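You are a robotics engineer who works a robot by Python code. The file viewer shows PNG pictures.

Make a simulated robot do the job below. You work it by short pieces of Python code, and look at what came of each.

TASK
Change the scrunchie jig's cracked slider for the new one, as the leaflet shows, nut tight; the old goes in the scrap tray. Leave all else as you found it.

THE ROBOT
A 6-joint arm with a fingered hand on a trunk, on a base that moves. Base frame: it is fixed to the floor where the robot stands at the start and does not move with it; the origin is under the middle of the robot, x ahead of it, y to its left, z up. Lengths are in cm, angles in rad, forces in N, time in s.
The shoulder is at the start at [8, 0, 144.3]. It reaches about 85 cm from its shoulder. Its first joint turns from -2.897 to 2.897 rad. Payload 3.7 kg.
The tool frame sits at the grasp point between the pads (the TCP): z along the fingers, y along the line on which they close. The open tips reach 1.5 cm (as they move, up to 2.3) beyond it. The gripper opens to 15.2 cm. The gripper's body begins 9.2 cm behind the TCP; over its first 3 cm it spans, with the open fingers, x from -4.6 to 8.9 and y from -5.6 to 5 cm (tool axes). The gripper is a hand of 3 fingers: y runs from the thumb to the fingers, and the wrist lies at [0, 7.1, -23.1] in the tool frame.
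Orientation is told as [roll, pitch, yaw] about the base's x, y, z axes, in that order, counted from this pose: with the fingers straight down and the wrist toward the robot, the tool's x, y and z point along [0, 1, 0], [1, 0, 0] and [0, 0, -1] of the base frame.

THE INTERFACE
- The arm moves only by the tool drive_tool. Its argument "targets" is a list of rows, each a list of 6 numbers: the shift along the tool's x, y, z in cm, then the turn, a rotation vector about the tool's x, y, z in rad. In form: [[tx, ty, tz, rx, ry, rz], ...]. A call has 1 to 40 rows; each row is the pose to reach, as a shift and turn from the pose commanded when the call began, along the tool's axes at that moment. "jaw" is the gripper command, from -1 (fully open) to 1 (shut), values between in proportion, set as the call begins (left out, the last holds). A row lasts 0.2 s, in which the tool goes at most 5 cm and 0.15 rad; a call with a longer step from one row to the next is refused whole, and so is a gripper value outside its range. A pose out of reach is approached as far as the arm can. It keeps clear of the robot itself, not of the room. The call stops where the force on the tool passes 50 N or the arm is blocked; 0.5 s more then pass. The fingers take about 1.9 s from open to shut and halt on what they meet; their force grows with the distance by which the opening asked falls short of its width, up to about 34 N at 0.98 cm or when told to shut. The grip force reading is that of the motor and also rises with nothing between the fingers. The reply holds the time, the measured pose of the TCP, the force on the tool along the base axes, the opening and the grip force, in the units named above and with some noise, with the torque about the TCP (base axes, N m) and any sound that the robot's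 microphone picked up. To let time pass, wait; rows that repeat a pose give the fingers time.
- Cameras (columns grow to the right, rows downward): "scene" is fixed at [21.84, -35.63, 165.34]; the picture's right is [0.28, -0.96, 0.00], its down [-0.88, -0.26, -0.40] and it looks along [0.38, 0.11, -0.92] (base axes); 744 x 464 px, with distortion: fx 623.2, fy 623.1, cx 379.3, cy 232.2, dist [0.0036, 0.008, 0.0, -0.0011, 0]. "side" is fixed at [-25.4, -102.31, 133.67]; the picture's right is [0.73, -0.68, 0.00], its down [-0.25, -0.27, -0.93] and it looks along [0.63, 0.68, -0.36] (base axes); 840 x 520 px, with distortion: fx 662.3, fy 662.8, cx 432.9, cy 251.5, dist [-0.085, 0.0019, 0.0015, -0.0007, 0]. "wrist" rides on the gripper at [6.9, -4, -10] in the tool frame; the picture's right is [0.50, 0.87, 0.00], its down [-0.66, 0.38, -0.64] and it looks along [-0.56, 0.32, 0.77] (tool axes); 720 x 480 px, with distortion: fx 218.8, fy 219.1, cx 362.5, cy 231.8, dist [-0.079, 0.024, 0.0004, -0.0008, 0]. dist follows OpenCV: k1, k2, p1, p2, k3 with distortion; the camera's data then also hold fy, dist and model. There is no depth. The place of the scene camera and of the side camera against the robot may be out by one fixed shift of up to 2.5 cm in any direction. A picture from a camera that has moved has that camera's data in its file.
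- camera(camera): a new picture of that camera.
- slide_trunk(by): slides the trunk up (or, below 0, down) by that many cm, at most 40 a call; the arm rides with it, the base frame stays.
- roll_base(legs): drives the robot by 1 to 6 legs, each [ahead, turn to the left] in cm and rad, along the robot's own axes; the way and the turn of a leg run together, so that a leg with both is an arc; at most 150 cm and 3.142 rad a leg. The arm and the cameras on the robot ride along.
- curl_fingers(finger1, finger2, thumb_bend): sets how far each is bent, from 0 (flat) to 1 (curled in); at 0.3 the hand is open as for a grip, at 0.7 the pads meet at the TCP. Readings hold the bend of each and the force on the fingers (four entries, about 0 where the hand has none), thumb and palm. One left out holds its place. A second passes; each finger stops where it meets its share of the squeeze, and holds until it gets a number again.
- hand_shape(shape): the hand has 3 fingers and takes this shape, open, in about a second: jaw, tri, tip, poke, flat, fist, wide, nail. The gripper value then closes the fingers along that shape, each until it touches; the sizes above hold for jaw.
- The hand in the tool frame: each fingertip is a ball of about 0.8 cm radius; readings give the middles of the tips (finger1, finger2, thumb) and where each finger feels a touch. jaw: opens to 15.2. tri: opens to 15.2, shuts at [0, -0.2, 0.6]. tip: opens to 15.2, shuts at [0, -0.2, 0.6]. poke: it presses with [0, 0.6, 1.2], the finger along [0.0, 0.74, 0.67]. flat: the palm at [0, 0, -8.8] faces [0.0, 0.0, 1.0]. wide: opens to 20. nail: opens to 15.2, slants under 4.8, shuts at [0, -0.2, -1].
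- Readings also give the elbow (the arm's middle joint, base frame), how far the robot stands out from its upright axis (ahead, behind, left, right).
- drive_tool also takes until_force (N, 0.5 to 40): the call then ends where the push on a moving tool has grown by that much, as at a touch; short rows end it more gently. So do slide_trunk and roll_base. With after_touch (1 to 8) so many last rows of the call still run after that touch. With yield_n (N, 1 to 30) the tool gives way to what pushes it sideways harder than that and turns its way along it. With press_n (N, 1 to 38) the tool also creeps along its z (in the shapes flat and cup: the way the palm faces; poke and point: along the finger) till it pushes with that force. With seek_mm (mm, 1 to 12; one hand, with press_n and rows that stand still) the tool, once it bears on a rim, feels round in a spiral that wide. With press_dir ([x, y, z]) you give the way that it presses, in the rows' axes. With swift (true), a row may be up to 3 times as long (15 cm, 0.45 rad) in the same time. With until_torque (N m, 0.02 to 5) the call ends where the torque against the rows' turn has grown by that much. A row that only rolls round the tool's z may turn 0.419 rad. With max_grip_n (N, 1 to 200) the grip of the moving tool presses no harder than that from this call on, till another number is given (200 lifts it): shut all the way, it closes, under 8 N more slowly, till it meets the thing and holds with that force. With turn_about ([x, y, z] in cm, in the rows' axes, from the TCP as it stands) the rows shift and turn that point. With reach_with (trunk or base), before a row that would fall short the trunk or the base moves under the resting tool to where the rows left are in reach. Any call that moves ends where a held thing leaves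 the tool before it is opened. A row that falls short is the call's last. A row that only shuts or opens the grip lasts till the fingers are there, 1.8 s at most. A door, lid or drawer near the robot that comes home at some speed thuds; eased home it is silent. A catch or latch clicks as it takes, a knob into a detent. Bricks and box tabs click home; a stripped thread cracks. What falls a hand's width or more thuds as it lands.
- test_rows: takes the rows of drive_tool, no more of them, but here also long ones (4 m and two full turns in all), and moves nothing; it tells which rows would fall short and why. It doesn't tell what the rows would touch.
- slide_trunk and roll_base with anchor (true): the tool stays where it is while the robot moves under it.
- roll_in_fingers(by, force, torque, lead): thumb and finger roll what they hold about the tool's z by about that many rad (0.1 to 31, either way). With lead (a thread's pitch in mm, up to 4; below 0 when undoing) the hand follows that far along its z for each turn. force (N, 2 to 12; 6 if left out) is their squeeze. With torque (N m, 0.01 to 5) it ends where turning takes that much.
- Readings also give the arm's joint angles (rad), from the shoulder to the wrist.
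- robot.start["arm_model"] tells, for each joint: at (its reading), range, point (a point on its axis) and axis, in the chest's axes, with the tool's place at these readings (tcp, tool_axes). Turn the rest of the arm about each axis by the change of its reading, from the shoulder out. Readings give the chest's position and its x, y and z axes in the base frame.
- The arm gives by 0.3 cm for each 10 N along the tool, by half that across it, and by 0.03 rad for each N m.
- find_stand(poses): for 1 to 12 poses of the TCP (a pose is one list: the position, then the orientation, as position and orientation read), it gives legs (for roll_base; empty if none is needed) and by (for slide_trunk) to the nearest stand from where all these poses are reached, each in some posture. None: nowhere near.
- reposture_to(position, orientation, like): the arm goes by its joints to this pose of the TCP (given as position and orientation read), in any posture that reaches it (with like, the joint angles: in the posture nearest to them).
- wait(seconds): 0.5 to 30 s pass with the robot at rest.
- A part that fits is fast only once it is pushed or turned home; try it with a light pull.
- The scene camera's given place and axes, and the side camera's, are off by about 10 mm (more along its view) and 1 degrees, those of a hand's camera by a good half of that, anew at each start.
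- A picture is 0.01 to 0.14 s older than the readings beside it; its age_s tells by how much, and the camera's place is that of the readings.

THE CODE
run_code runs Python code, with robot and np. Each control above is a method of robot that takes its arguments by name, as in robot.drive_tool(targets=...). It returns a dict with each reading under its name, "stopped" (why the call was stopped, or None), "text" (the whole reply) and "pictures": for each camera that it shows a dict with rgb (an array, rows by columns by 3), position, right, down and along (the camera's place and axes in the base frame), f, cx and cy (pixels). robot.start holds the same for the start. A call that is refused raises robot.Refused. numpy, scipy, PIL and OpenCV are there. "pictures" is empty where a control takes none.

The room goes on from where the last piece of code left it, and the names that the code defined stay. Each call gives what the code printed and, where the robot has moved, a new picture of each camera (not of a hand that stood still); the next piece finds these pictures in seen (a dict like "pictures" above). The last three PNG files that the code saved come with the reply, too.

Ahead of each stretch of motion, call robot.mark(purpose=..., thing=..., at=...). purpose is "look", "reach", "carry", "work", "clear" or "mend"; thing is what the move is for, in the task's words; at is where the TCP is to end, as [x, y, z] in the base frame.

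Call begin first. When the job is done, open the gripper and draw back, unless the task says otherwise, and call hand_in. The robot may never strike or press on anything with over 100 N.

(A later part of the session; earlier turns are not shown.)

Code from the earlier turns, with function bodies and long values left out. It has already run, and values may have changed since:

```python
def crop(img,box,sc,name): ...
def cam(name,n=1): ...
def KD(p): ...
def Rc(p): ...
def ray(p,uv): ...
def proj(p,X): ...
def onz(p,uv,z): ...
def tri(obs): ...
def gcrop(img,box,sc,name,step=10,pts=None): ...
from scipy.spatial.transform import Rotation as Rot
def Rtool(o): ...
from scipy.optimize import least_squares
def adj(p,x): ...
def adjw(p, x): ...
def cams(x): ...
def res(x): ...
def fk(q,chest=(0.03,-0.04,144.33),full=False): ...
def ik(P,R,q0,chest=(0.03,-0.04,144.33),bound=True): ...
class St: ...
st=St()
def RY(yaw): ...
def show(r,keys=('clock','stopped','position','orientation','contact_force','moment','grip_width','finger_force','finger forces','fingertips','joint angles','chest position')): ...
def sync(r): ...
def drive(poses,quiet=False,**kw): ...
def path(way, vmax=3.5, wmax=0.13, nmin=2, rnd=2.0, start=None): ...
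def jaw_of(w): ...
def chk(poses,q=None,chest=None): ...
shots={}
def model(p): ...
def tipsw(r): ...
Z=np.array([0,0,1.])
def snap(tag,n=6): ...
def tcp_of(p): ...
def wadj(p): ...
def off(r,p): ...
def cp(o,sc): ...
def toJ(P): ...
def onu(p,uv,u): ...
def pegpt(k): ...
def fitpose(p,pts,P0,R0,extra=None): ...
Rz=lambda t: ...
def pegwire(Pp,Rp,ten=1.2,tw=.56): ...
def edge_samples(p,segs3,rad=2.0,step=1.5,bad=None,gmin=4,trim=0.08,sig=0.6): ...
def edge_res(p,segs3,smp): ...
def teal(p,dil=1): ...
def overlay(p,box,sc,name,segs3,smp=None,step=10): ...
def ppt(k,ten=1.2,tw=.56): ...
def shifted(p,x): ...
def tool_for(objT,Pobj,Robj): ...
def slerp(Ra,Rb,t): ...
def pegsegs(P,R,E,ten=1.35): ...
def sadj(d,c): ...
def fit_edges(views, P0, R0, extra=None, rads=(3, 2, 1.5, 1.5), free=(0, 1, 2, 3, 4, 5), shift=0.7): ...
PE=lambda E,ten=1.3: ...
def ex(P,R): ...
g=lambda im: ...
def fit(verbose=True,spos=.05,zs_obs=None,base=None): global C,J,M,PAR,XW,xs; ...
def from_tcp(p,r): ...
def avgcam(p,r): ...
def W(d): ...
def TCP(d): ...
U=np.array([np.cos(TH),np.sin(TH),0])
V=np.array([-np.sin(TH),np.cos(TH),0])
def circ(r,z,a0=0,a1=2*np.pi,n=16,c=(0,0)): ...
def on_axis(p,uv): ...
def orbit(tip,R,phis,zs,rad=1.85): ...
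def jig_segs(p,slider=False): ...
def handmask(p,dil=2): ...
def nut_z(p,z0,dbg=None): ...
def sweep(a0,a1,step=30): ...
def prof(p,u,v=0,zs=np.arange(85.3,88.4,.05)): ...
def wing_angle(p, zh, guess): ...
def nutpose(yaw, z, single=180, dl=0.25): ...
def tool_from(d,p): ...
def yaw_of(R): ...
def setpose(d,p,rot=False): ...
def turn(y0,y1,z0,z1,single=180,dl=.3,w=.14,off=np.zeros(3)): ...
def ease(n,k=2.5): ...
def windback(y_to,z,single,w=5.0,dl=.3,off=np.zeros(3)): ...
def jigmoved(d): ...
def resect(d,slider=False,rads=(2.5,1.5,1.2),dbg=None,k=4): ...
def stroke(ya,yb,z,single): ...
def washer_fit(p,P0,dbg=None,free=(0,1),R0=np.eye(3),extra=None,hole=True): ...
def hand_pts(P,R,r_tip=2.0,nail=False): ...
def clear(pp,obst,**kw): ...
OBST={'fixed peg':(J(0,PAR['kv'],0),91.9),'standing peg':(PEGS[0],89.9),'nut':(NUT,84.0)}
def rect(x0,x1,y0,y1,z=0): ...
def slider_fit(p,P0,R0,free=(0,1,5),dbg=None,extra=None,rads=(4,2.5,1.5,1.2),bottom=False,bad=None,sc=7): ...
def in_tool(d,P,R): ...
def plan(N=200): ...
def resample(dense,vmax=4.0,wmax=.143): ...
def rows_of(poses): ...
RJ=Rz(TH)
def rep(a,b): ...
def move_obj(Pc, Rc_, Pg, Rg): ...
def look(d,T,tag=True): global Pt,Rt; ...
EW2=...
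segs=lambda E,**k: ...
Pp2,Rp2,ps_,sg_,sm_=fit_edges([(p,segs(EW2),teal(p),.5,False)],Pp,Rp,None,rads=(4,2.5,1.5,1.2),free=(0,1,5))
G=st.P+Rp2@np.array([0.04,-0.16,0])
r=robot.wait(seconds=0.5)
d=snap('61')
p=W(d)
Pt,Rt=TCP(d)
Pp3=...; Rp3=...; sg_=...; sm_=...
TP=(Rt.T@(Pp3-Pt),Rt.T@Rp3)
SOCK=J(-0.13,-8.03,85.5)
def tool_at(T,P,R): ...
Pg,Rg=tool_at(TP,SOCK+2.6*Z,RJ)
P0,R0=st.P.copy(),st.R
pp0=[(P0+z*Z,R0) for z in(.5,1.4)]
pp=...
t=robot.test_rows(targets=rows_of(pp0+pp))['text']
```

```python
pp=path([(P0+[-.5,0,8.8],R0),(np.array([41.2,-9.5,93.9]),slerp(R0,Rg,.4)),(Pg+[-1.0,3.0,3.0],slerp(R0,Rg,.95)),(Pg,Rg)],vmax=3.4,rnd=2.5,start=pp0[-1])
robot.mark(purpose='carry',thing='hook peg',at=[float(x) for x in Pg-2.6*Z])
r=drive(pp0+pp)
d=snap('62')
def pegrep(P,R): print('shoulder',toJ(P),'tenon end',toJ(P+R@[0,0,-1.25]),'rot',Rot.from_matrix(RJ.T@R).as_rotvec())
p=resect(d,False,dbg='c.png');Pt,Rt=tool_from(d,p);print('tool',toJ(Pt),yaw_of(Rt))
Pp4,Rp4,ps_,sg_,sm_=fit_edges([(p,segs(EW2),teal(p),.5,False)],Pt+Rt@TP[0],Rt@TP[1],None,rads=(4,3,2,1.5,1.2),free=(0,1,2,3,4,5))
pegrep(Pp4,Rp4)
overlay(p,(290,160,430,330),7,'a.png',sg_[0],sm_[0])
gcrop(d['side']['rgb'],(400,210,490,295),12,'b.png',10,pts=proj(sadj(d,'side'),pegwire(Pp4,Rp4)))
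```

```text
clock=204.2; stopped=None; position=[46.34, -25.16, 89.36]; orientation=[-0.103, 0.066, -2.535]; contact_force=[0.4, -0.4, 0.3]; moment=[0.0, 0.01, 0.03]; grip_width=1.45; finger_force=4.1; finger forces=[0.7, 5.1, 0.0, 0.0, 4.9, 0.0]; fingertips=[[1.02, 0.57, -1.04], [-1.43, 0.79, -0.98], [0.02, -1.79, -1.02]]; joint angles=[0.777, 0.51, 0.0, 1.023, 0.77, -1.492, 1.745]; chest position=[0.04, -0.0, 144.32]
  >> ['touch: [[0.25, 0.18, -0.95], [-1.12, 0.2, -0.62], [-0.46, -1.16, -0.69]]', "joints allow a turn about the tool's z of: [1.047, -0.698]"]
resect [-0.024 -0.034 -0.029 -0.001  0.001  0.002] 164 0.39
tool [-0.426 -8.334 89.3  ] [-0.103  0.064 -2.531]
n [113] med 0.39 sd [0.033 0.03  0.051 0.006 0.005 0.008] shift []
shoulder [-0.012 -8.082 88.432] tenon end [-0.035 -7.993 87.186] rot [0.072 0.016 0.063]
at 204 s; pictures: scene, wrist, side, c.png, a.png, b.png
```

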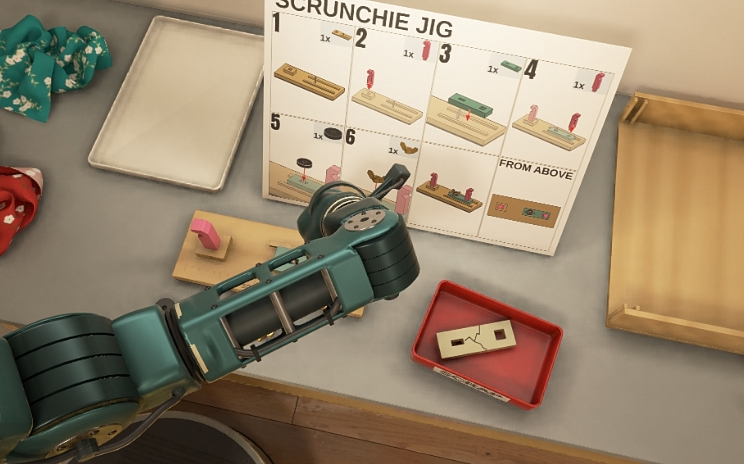

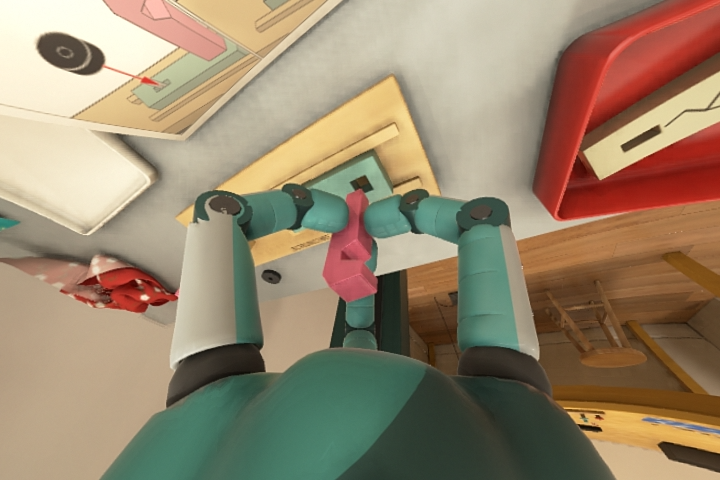

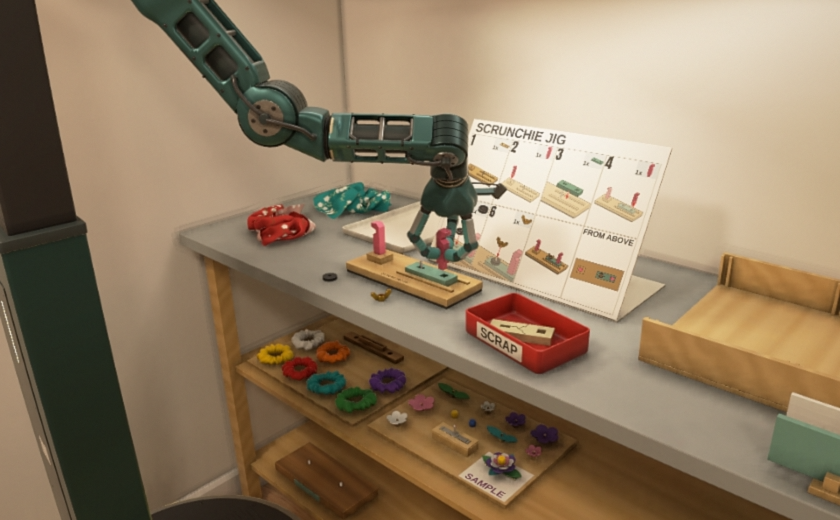

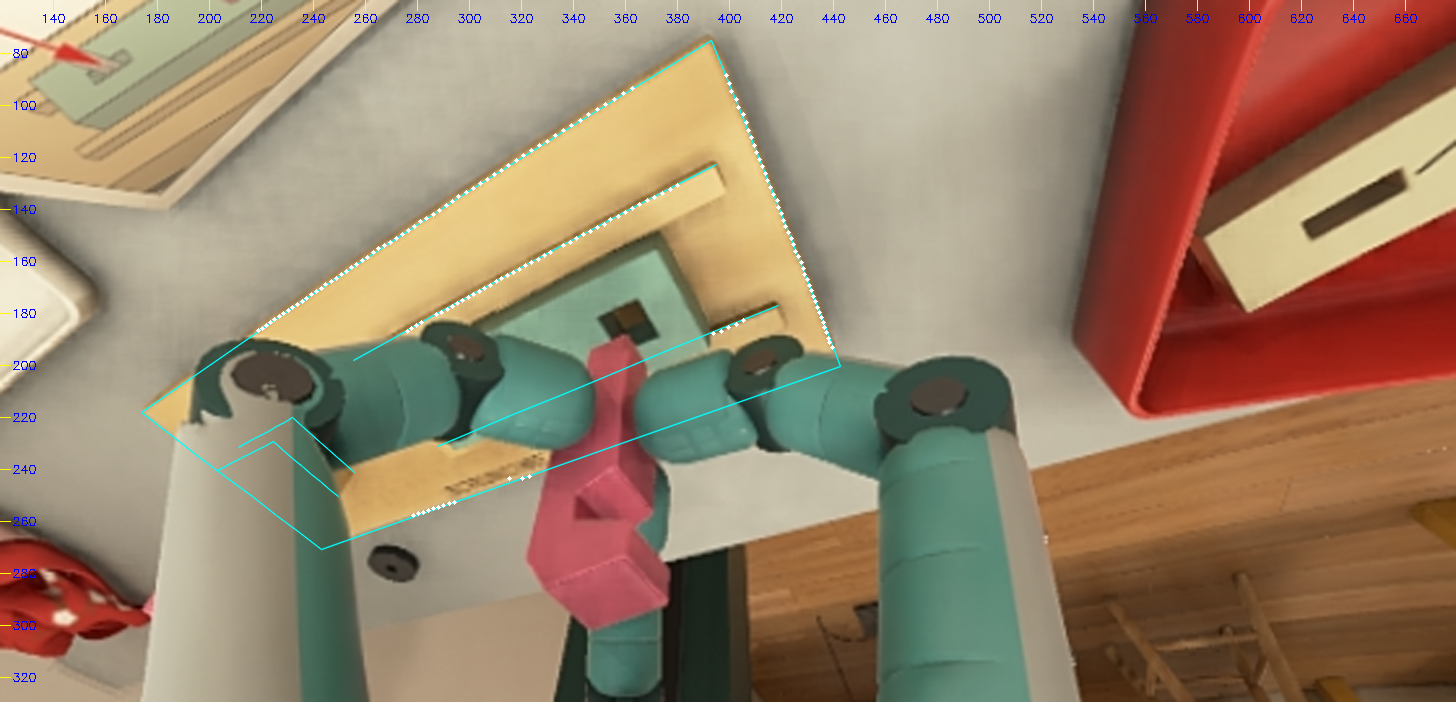

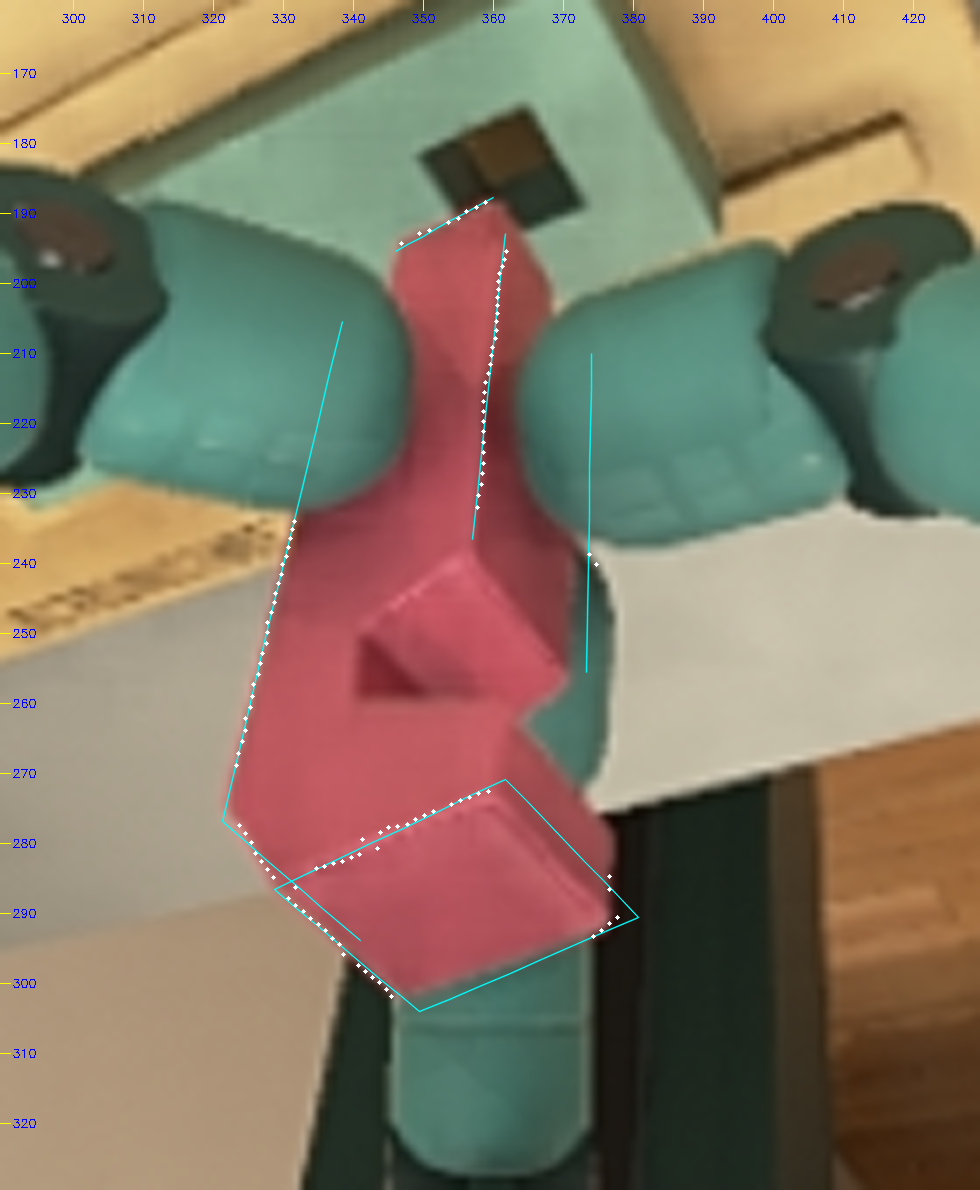

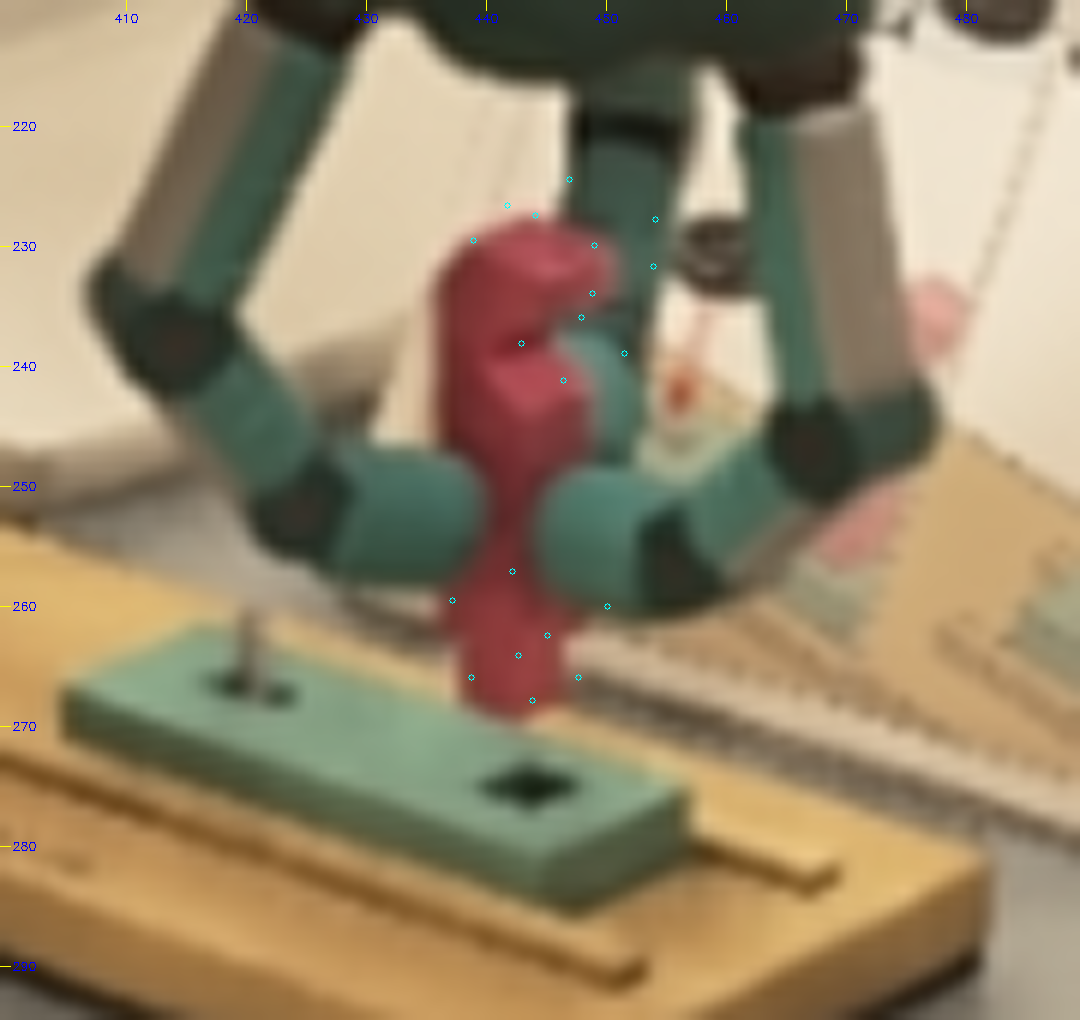

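```python
f58=cp((325,140),12);f59=cp((290,160),7)
O58={'tenH_f':(438,163),'tenB_f':(313,238),'lip_f':(472,428),'hookTop_f':(541,562),'hookTop_n':(683,780),'topB_n':(438,918),'topB_f':(275,728),'chamf_f':(215,712),'hookLo_f':(541,505)}
O59={'tenH_f':(514,216),'tenB_f':(414,262),'baseB_f':(373,326),'baseH_n':(610,364),'lip_f':(542,536),'notch_f':(449,611),'notchUp_f':(436,679),'lip_n':(634,662),'hookLo_f':(608,668),'hookLo_n':(707,802),'hookTop_f':(614,755),'hookTop_n':(714,882),'topB_f':(383,860),'topB_n':(507,980),'chamf_f':(322,797)}
O62={'tenH_f':(497,198),'tenB_f':(394,248),'lip_f':(465,553),'notch_f':(358,632),'notchUp_f':(356,697),'lip_n':(570,680),'hookLo_n':(612,830),'hookTop_n':(610,915),'topB_f':(285,885),'topB_n':(408,995),'chamf_f':(222,815)}
names=['lip','notch','notchUp','hookLo','hookTop','topB','chamf']
m0=np.r_[.7,.86,.56,1.22,4.0, .09,4.34, .09,5.0, 1.29,5.47, 1.28,6.2, -.29,6.37, 5.66]
def mdl(m):
    pa_,hb,tw,ten=m[:4]
    D={'baseH':(hb,0),'baseB':(-hb,0),'lip':(hb,m[4]),'notch':m[5:7],'notchUp':m[7:9],'hookLo':m[9:11],'hookTop':m[11:13],'topB':m[13:15],'chamf':(-hb,m[15])}
    o={}
    for s,sg in(('n',-1),('f',1)):
        for k,(h,z) in D.items(): o[k+'_'+s]=np.array([sg*pa_,-h,z])
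        for k,h in(('H',tw),('B',-tw)): o['ten'+k+'_'+s]=np.array([sg*tw,-h,-ten]);o['ten0'+k+'_'+s]=np.array([sg*tw,-h,0])
    return o
p58,p59=W(shots['58']),W(shots['59'])
def f(x):
    o=mdl(x[:16]);R=Rz(x[18]);P=np.array([x[16],x[17],x[19]+x[3]]);res=[]
    for pp_,O,fx,dx in((p58,O58,f58,x[20:23]),(p59,O59,f59,0)):
        res+=list(((proj(pp_,[P+dx+R@o[k] for k in O])-[fx(*v) for v in O.values()])/.5).ravel())
    return np.r_[res,(x[:16]-m0)/np.r_[.1,.1,.1,.08,[.3]*12],(x[19]-82.08)/.08,x[20:23]/.06]
s=least_squares(f,np.r_[m0,43.09,3.08,.66,82.08,0,0,0],loss='soft_l1');print(s.x.round(3),np.abs(s.fun).mean())
PM=mdl(s.x[:16]);TEN=s.x[3];Pst=np.array([s.x[16],s.x[17],s.x[19]+s.x[3]]);print('shoulder under TCP at pick',TCP(shots['61'])[0][2]-Pst[2])
ps=sadj(d,'side');fs=cp((400,210),12)
def sil(ps,P,R,keys,side,vrow):
    q=proj(ps,[P+R@PM[k] for k in keys]);return q[0,0]+(q[1,0]-q[0,0])*(vrow-q[0,1])/(q[1,1]-q[0,1])
sockpx=proj(ps,[SOCK])[0];print('socket px model',sockpx,'seen',fs(529,785))
dxs=fs(529,785)[0]-sockpx[0]
def fitpeg(p,O,fx,S,P0,R0,dxs,zprior):
    def g_(y):
        P=P0+y[:3];R=Rot.from_rotvec(y[3:]).as_matrix()@R0
        res=list(((proj(p,[P+R@PM[k] for k in O])-[fx(*v) for v in O.values()])/.5).ravel())
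        for keys,uv in S: res.append((sil(ps,P,R,keys,0,uv[1])+dxs-uv[0])/.3)
        res.append((P[2]-zprior)/.08)
        return np.array(res)
    s=least_squares(g_,np.zeros(6),loss='soft_l1');print(s.fun.round(1))
    return P0+s.x[:3],Rot.from_rotvec(s.x[3:]).as_matrix()@R0
S62=[(('ten0B_n','tenB_n'),fs(457,680)),(('ten0H_f','tenH_f'),fs(566,680)),(('chamf_n','baseB_n'),fs(436,310)),(('chamf_n','baseB_n'),fs(437,430)),(('lip_f','baseH_f'),fs(592,420))]
Pp5,Rp5=fitpeg(p,O62,f59,S62,Pt+Rt@TP[0],Rt@TP[1],dxs,Pt[2]-1.17);pegrep(Pp5,Rp5)
PEDGES=[(a_+s_,b_+s_) for s_ in('_n','_f') for a_,b_ in zip(['baseH','lip','notch','notchUp','hookLo','hookTop','topB','chamf','baseB','ten0H','tenH','tenB'],['lip','notch','notchUp','hookLo','hookTop','topB','chamf','baseB','baseH','tenH','tenB','ten0B'])]+[(k+'_n',k+'_f') for k in('lip','hookLo','hookTop','topB','tenH','tenB','baseH')]
def drawpeg(p,ps,P,R,bw=(290,160,430,330),bs=(400,210,490,295)):
    sg=[(P+R@PM[a_],P+R@PM[b_]) for a_,b_ in PEDGES];sk=[(SOCK+RJ@x,SOCK+RJ@y) for x,y in rect(-.655,.655,-.655,.655,0)]
    overlay(p,bw,7,'a.png',sg+sk);overlay(ps,bs,12,'b.png',sg+sk)
drawpeg(p,ps,Pp5,Rp5)
```

```text
[ 0.732  0.846  0.562  1.174  3.974  0.096  4.348  0.014  4.962  1.272
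  5.476  1.26   6.153 -0.306  6.33   5.622 42.984  3.063  0.664 82.065
  0.051 -0.059  0.006] 0.36066491256351696
shoulder under TCP at pick 1.2199497977521787
socket px model [443.148 275.239] seen (443.5833333333333, 274.9166666666667)
[-1.3  0.7  0.5 -0.  -0.2  1.   3.4 -0.8 -2.1  0.9 -0.8 -0.4  0.8 -0.2
  0.6  0.6 -2.3 -0.1 -0.2 -0.2  2.5 -0.5  0.6  0.3  0.3 -0.  -0.2 -1.3]
shoulder [-0.242 -7.855 88.024] tenon end [-0.214 -7.806 86.776] rot [ 0.039 -0.023  0.026]
at 204 s; pictures: a.png, b.png
```

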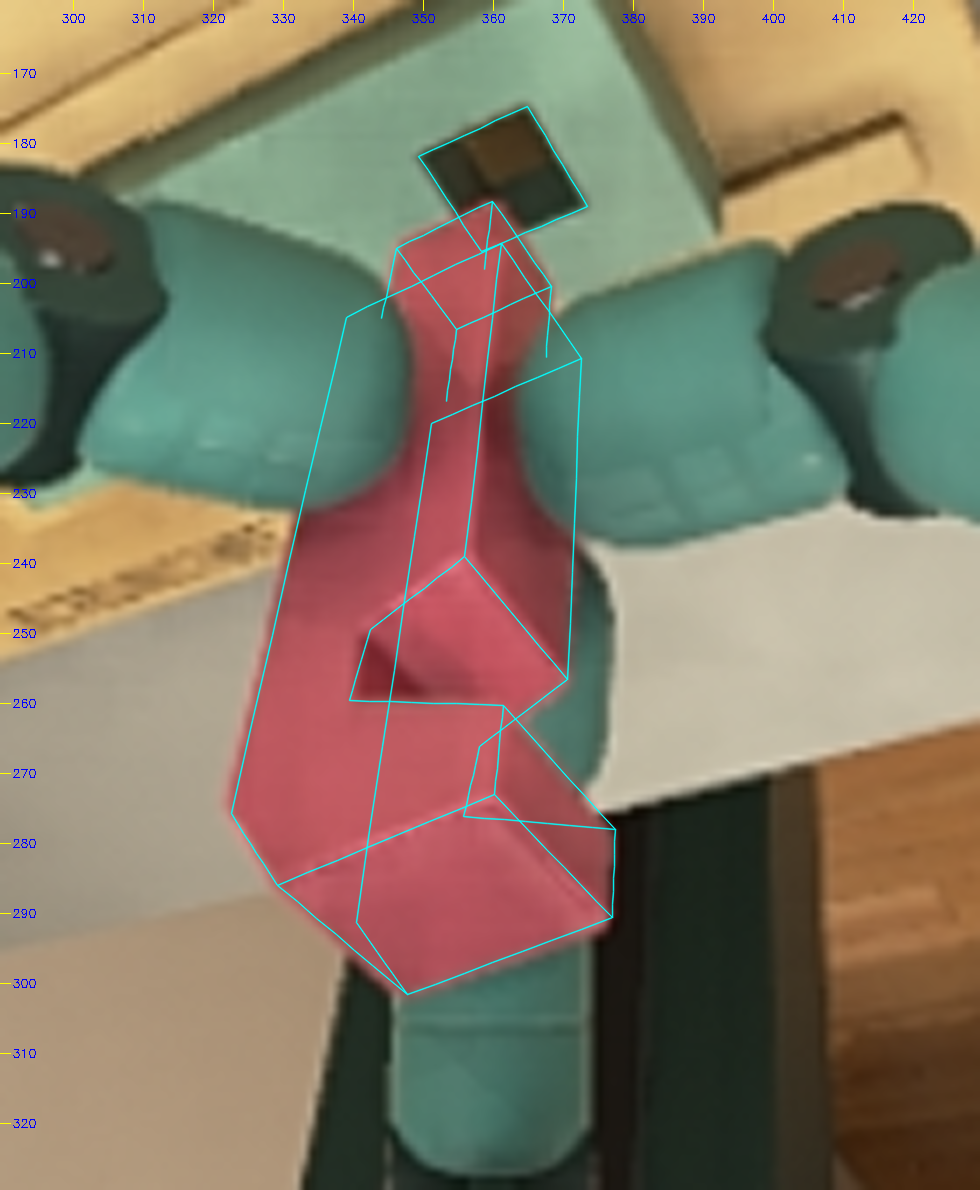

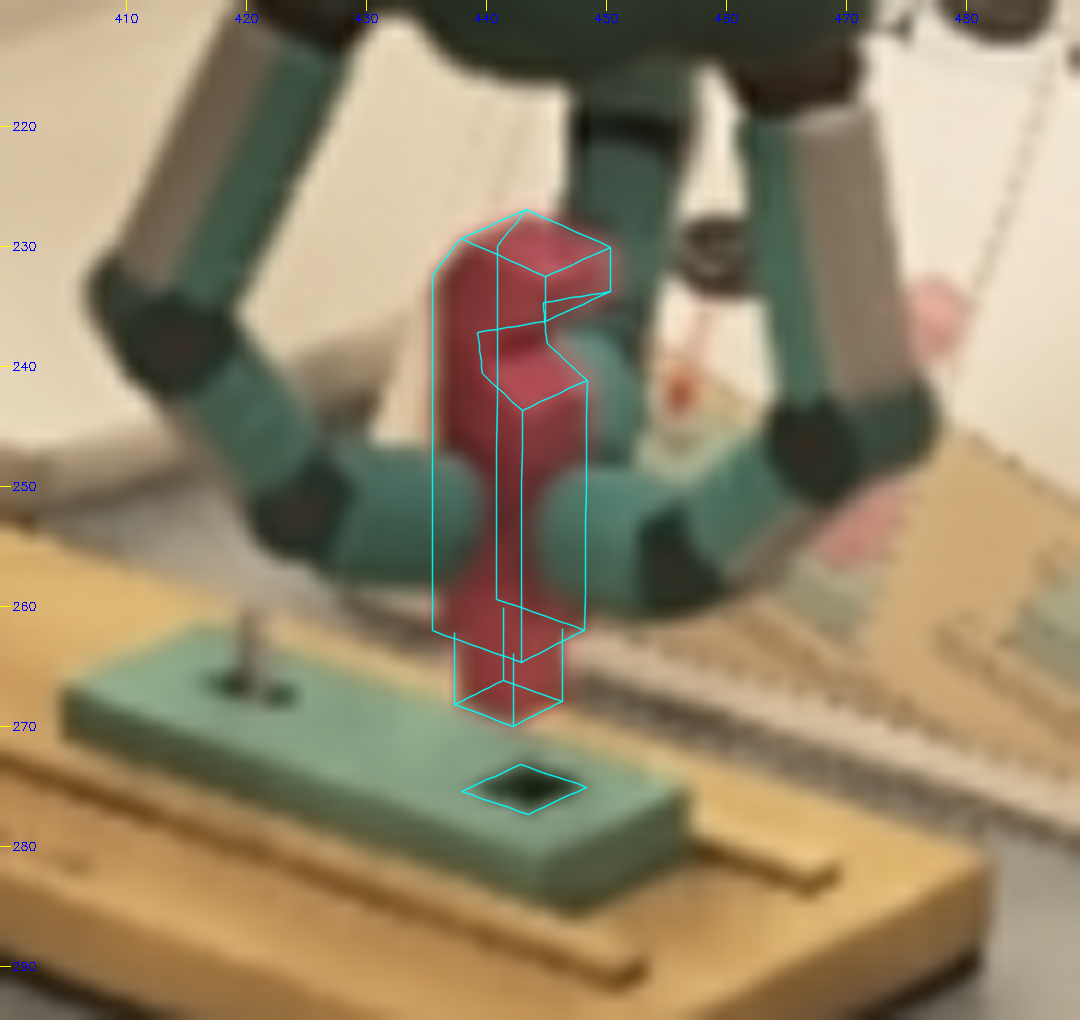

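```python
SOCK=J(-0.11,-8.02,85.5)
TP5=(Rt.T@(Pp5-Pt),Rt.T@Rp5)
Pg,Rg=move_obj(Pp5,Rp5,SOCK+(TEN+0.25)*Z,RJ);P0,R0=st.P.copy(),st.R
r=drive([(P0+(Pg-P0)*[w,w,z],slerp(R0,Rg,w)) for w,z in((.5,.25),(1,.7),(1,1))])
d=snap('63');p=resect(d,False);Pt,Rt=tool_from(d,p);print('tool',toJ(Pt),yaw_of(Rt));ps=sadj(d,'side')
Pp6,Rp6=Pt+Rt@TP5[0],Rt@TP5[1];pegrep(Pp6,Rp6)
drawpeg(p,ps,Pp6,Rp6)
gcrop(p['rgb'],(330,160,395,225),16,'c.png',10)
```

```text
clock=205.1; stopped=None; position=[46.58, -25.18, 88.2]; orientation=[-0.082, 0.035, -2.556]; contact_force=[0.5, 0.4, 0.1]; moment=[-0.01, 0.01, 0.0]; grip_width=1.46; finger_force=4.4; finger forces=[0.5, 5.0, 0.0, 0.1, 5.0, 0.0]; fingertips=[[1.02, 0.57, -1.04], [-1.43, 0.79, -0.98], [0.02, -1.79, -1.02]]; joint angles=[0.756, 0.506, 0.0, 1.0, 0.738, -1.433, 1.751]; chest position=[0.05, -0.02, 144.32]
  >> ['touch: [[0.39, 0.19, -0.92], [-1.13, 0.12, -0.66], [-0.38, -1.25, -0.66]]', "joints allow a turn about the tool's z of: [1.047, -0.698]"]
resect [-0.075 -0.007  0.005  0.     0.002  0.002] 138 0.38
tool [-0.179 -8.387 88.228] [-0.084  0.033 -2.554]
shoulder [-0.007 -7.952 86.935] tenon end [-0.002 -7.943 85.685] rot [ 0.007 -0.004  0.003]
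at 205 s; pictures: scene, wrist, side, a.png, b.png, c.png
```

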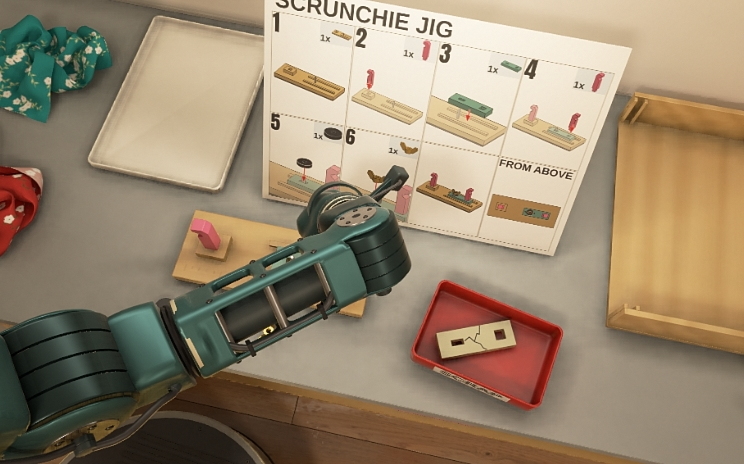

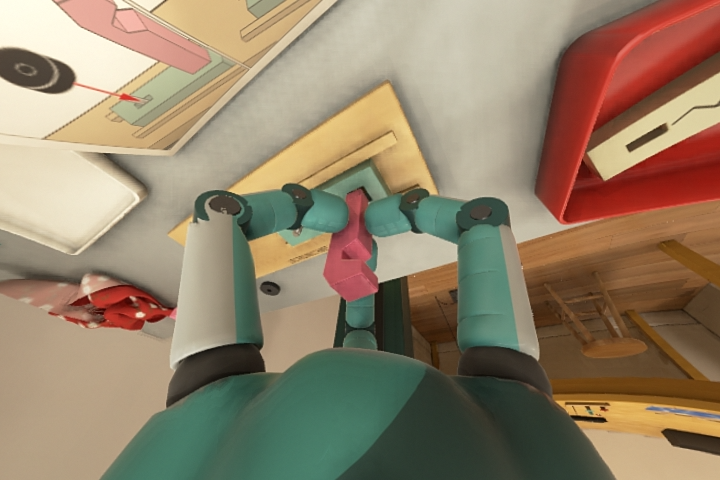

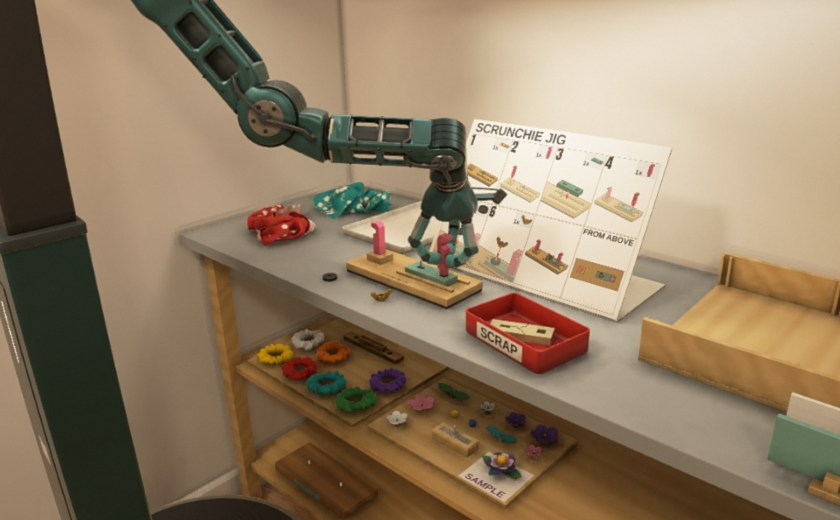

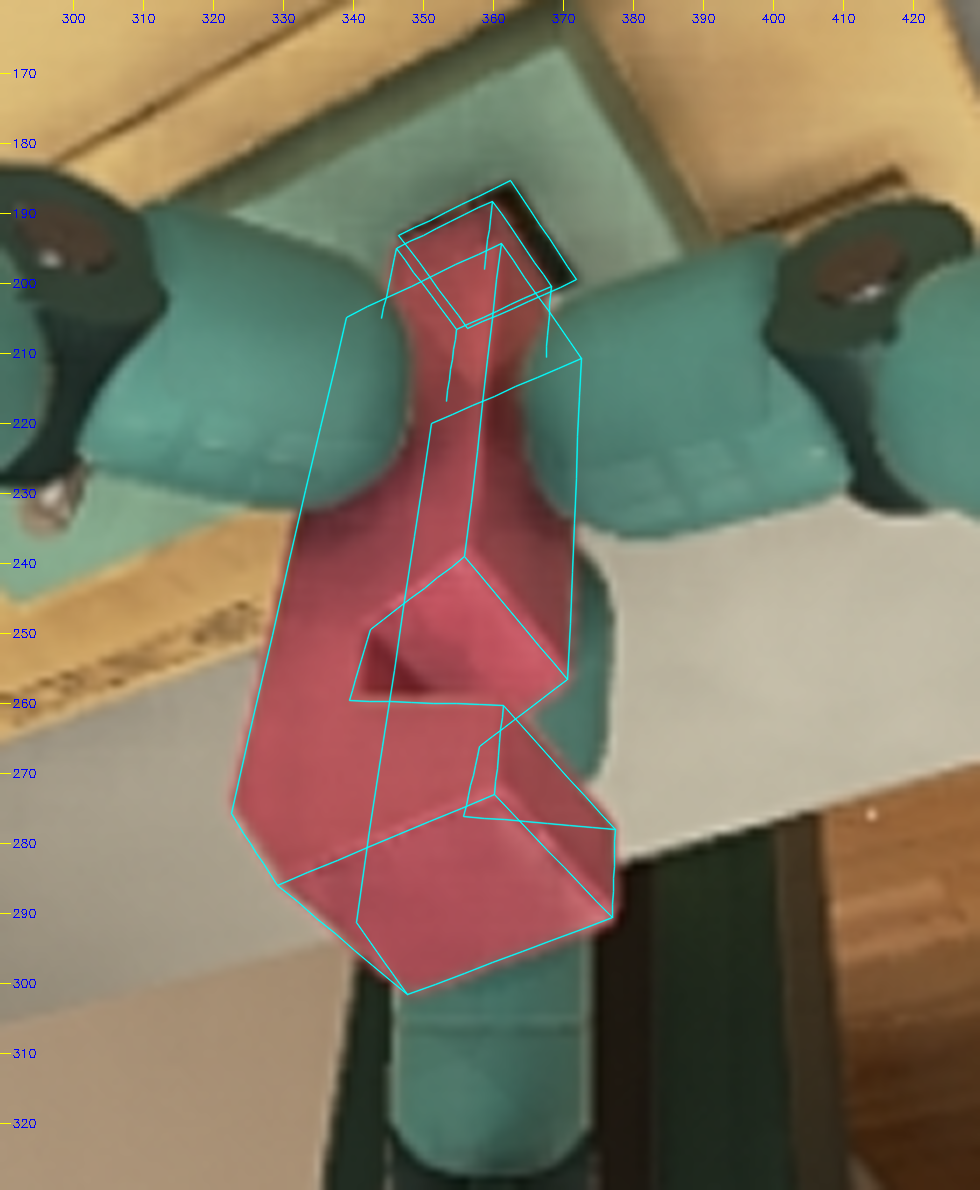

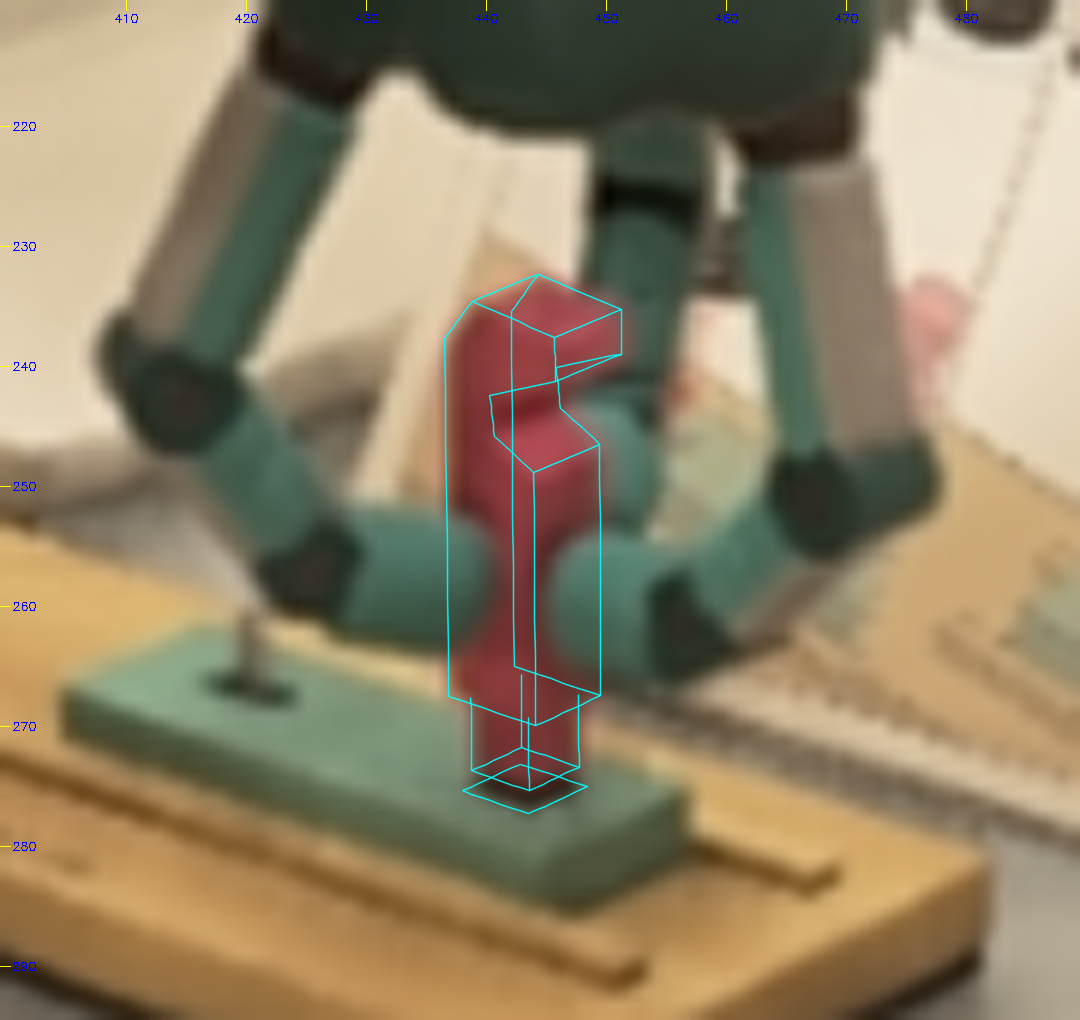

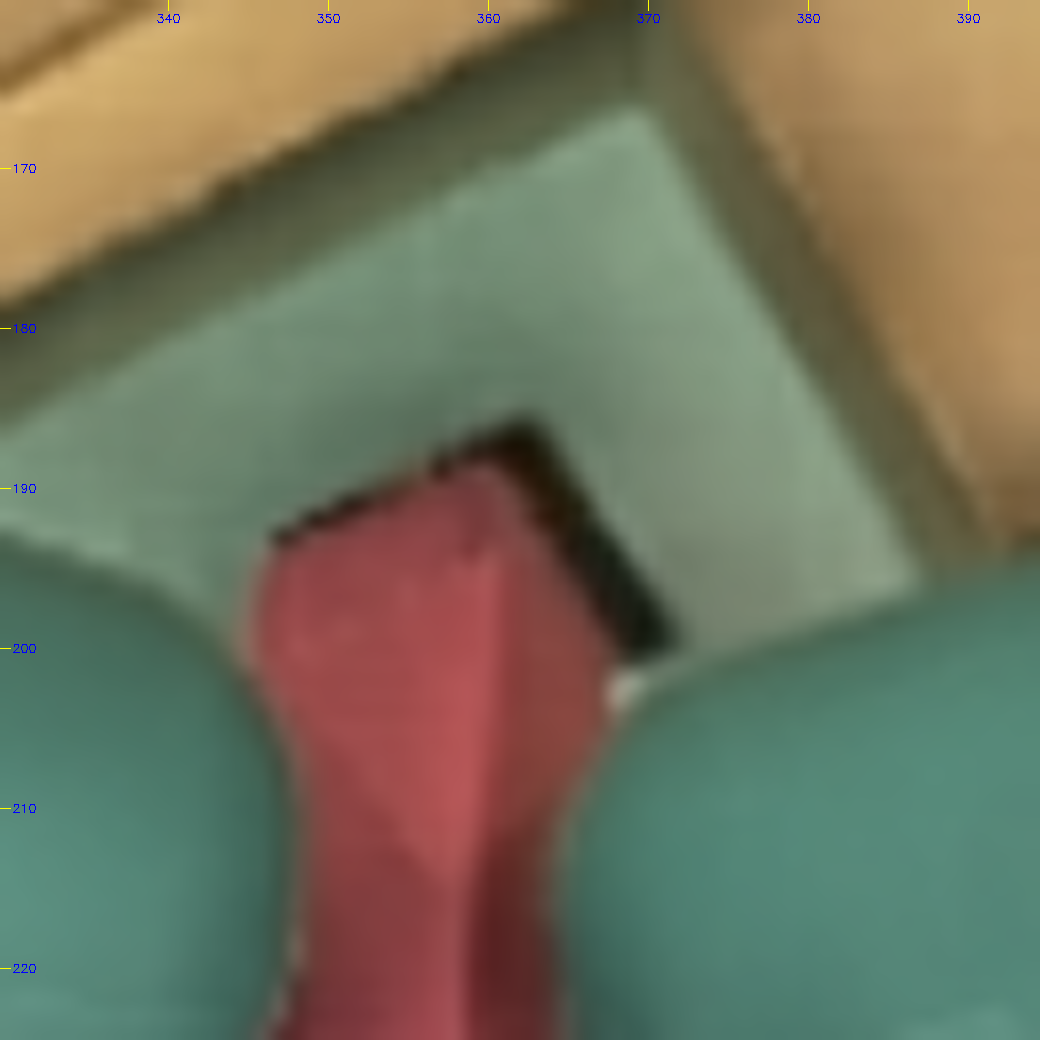

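```python
P0,R0=st.P.copy(),st.R
dl=-0.10*U-0.075*V
r=drive([(P0+dl-z*Z,R0) for z in(.03,.2,.45,.65)],until_force=2)
d=snap('64');p=resect(d,False);Pt,Rt=tool_from(d,p);print('tool',toJ(Pt),yaw_of(Rt));ps=sadj(d,'side')
Pp6,Rp6=Pt+Rt@TP5[0],Rt@TP5[1];pegrep(Pp6,Rp6)
drawpeg(p,ps,Pp6,Rp6)
gcrop(p['rgb'],(330,160,395,225),16,'c.png',10)
```

```text
clock=206.3; stopped=None; position=[46.49, -25.31, 87.67]; orientation=[-0.085, 0.035, -2.555]; contact_force=[0.1, -1.2, -0.4]; moment=[0.05, 0.02, -0.03]; grip_width=1.47; finger_force=4.1; finger forces=[0.5, 4.9, 0.0, 0.0, 5.0, 0.1]; fingertips=[[1.02, 0.57, -1.04], [-1.43, 0.79, -0.98], [0.02, -1.79, -1.02]]; joint angles=[0.759, 0.508, 0.0, 0.969, 0.74, -1.415, 1.73]; chest position=[0.05, -0.01, 144.32]
  >> ['touch: [[0.37, 0.19, -0.9], [-1.12, 0.18, -0.56], [-0.4, -1.2, -0.73]]', "joints allow a turn about the tool's z of: [1.047, -0.698]"]
resect [-0.101 -0.004  0.01   0.     0.002  0.002] 137 0.46
tool [-0.323 -8.422 87.634] [-0.087  0.033 -2.554]
shoulder [-0.153 -7.984 86.342] tenon end [-0.149 -7.972 85.092] rot [ 0.01  -0.004  0.003]
at 206 s; pictures: scene, wrist, side, a.png, b.png, c.png
```

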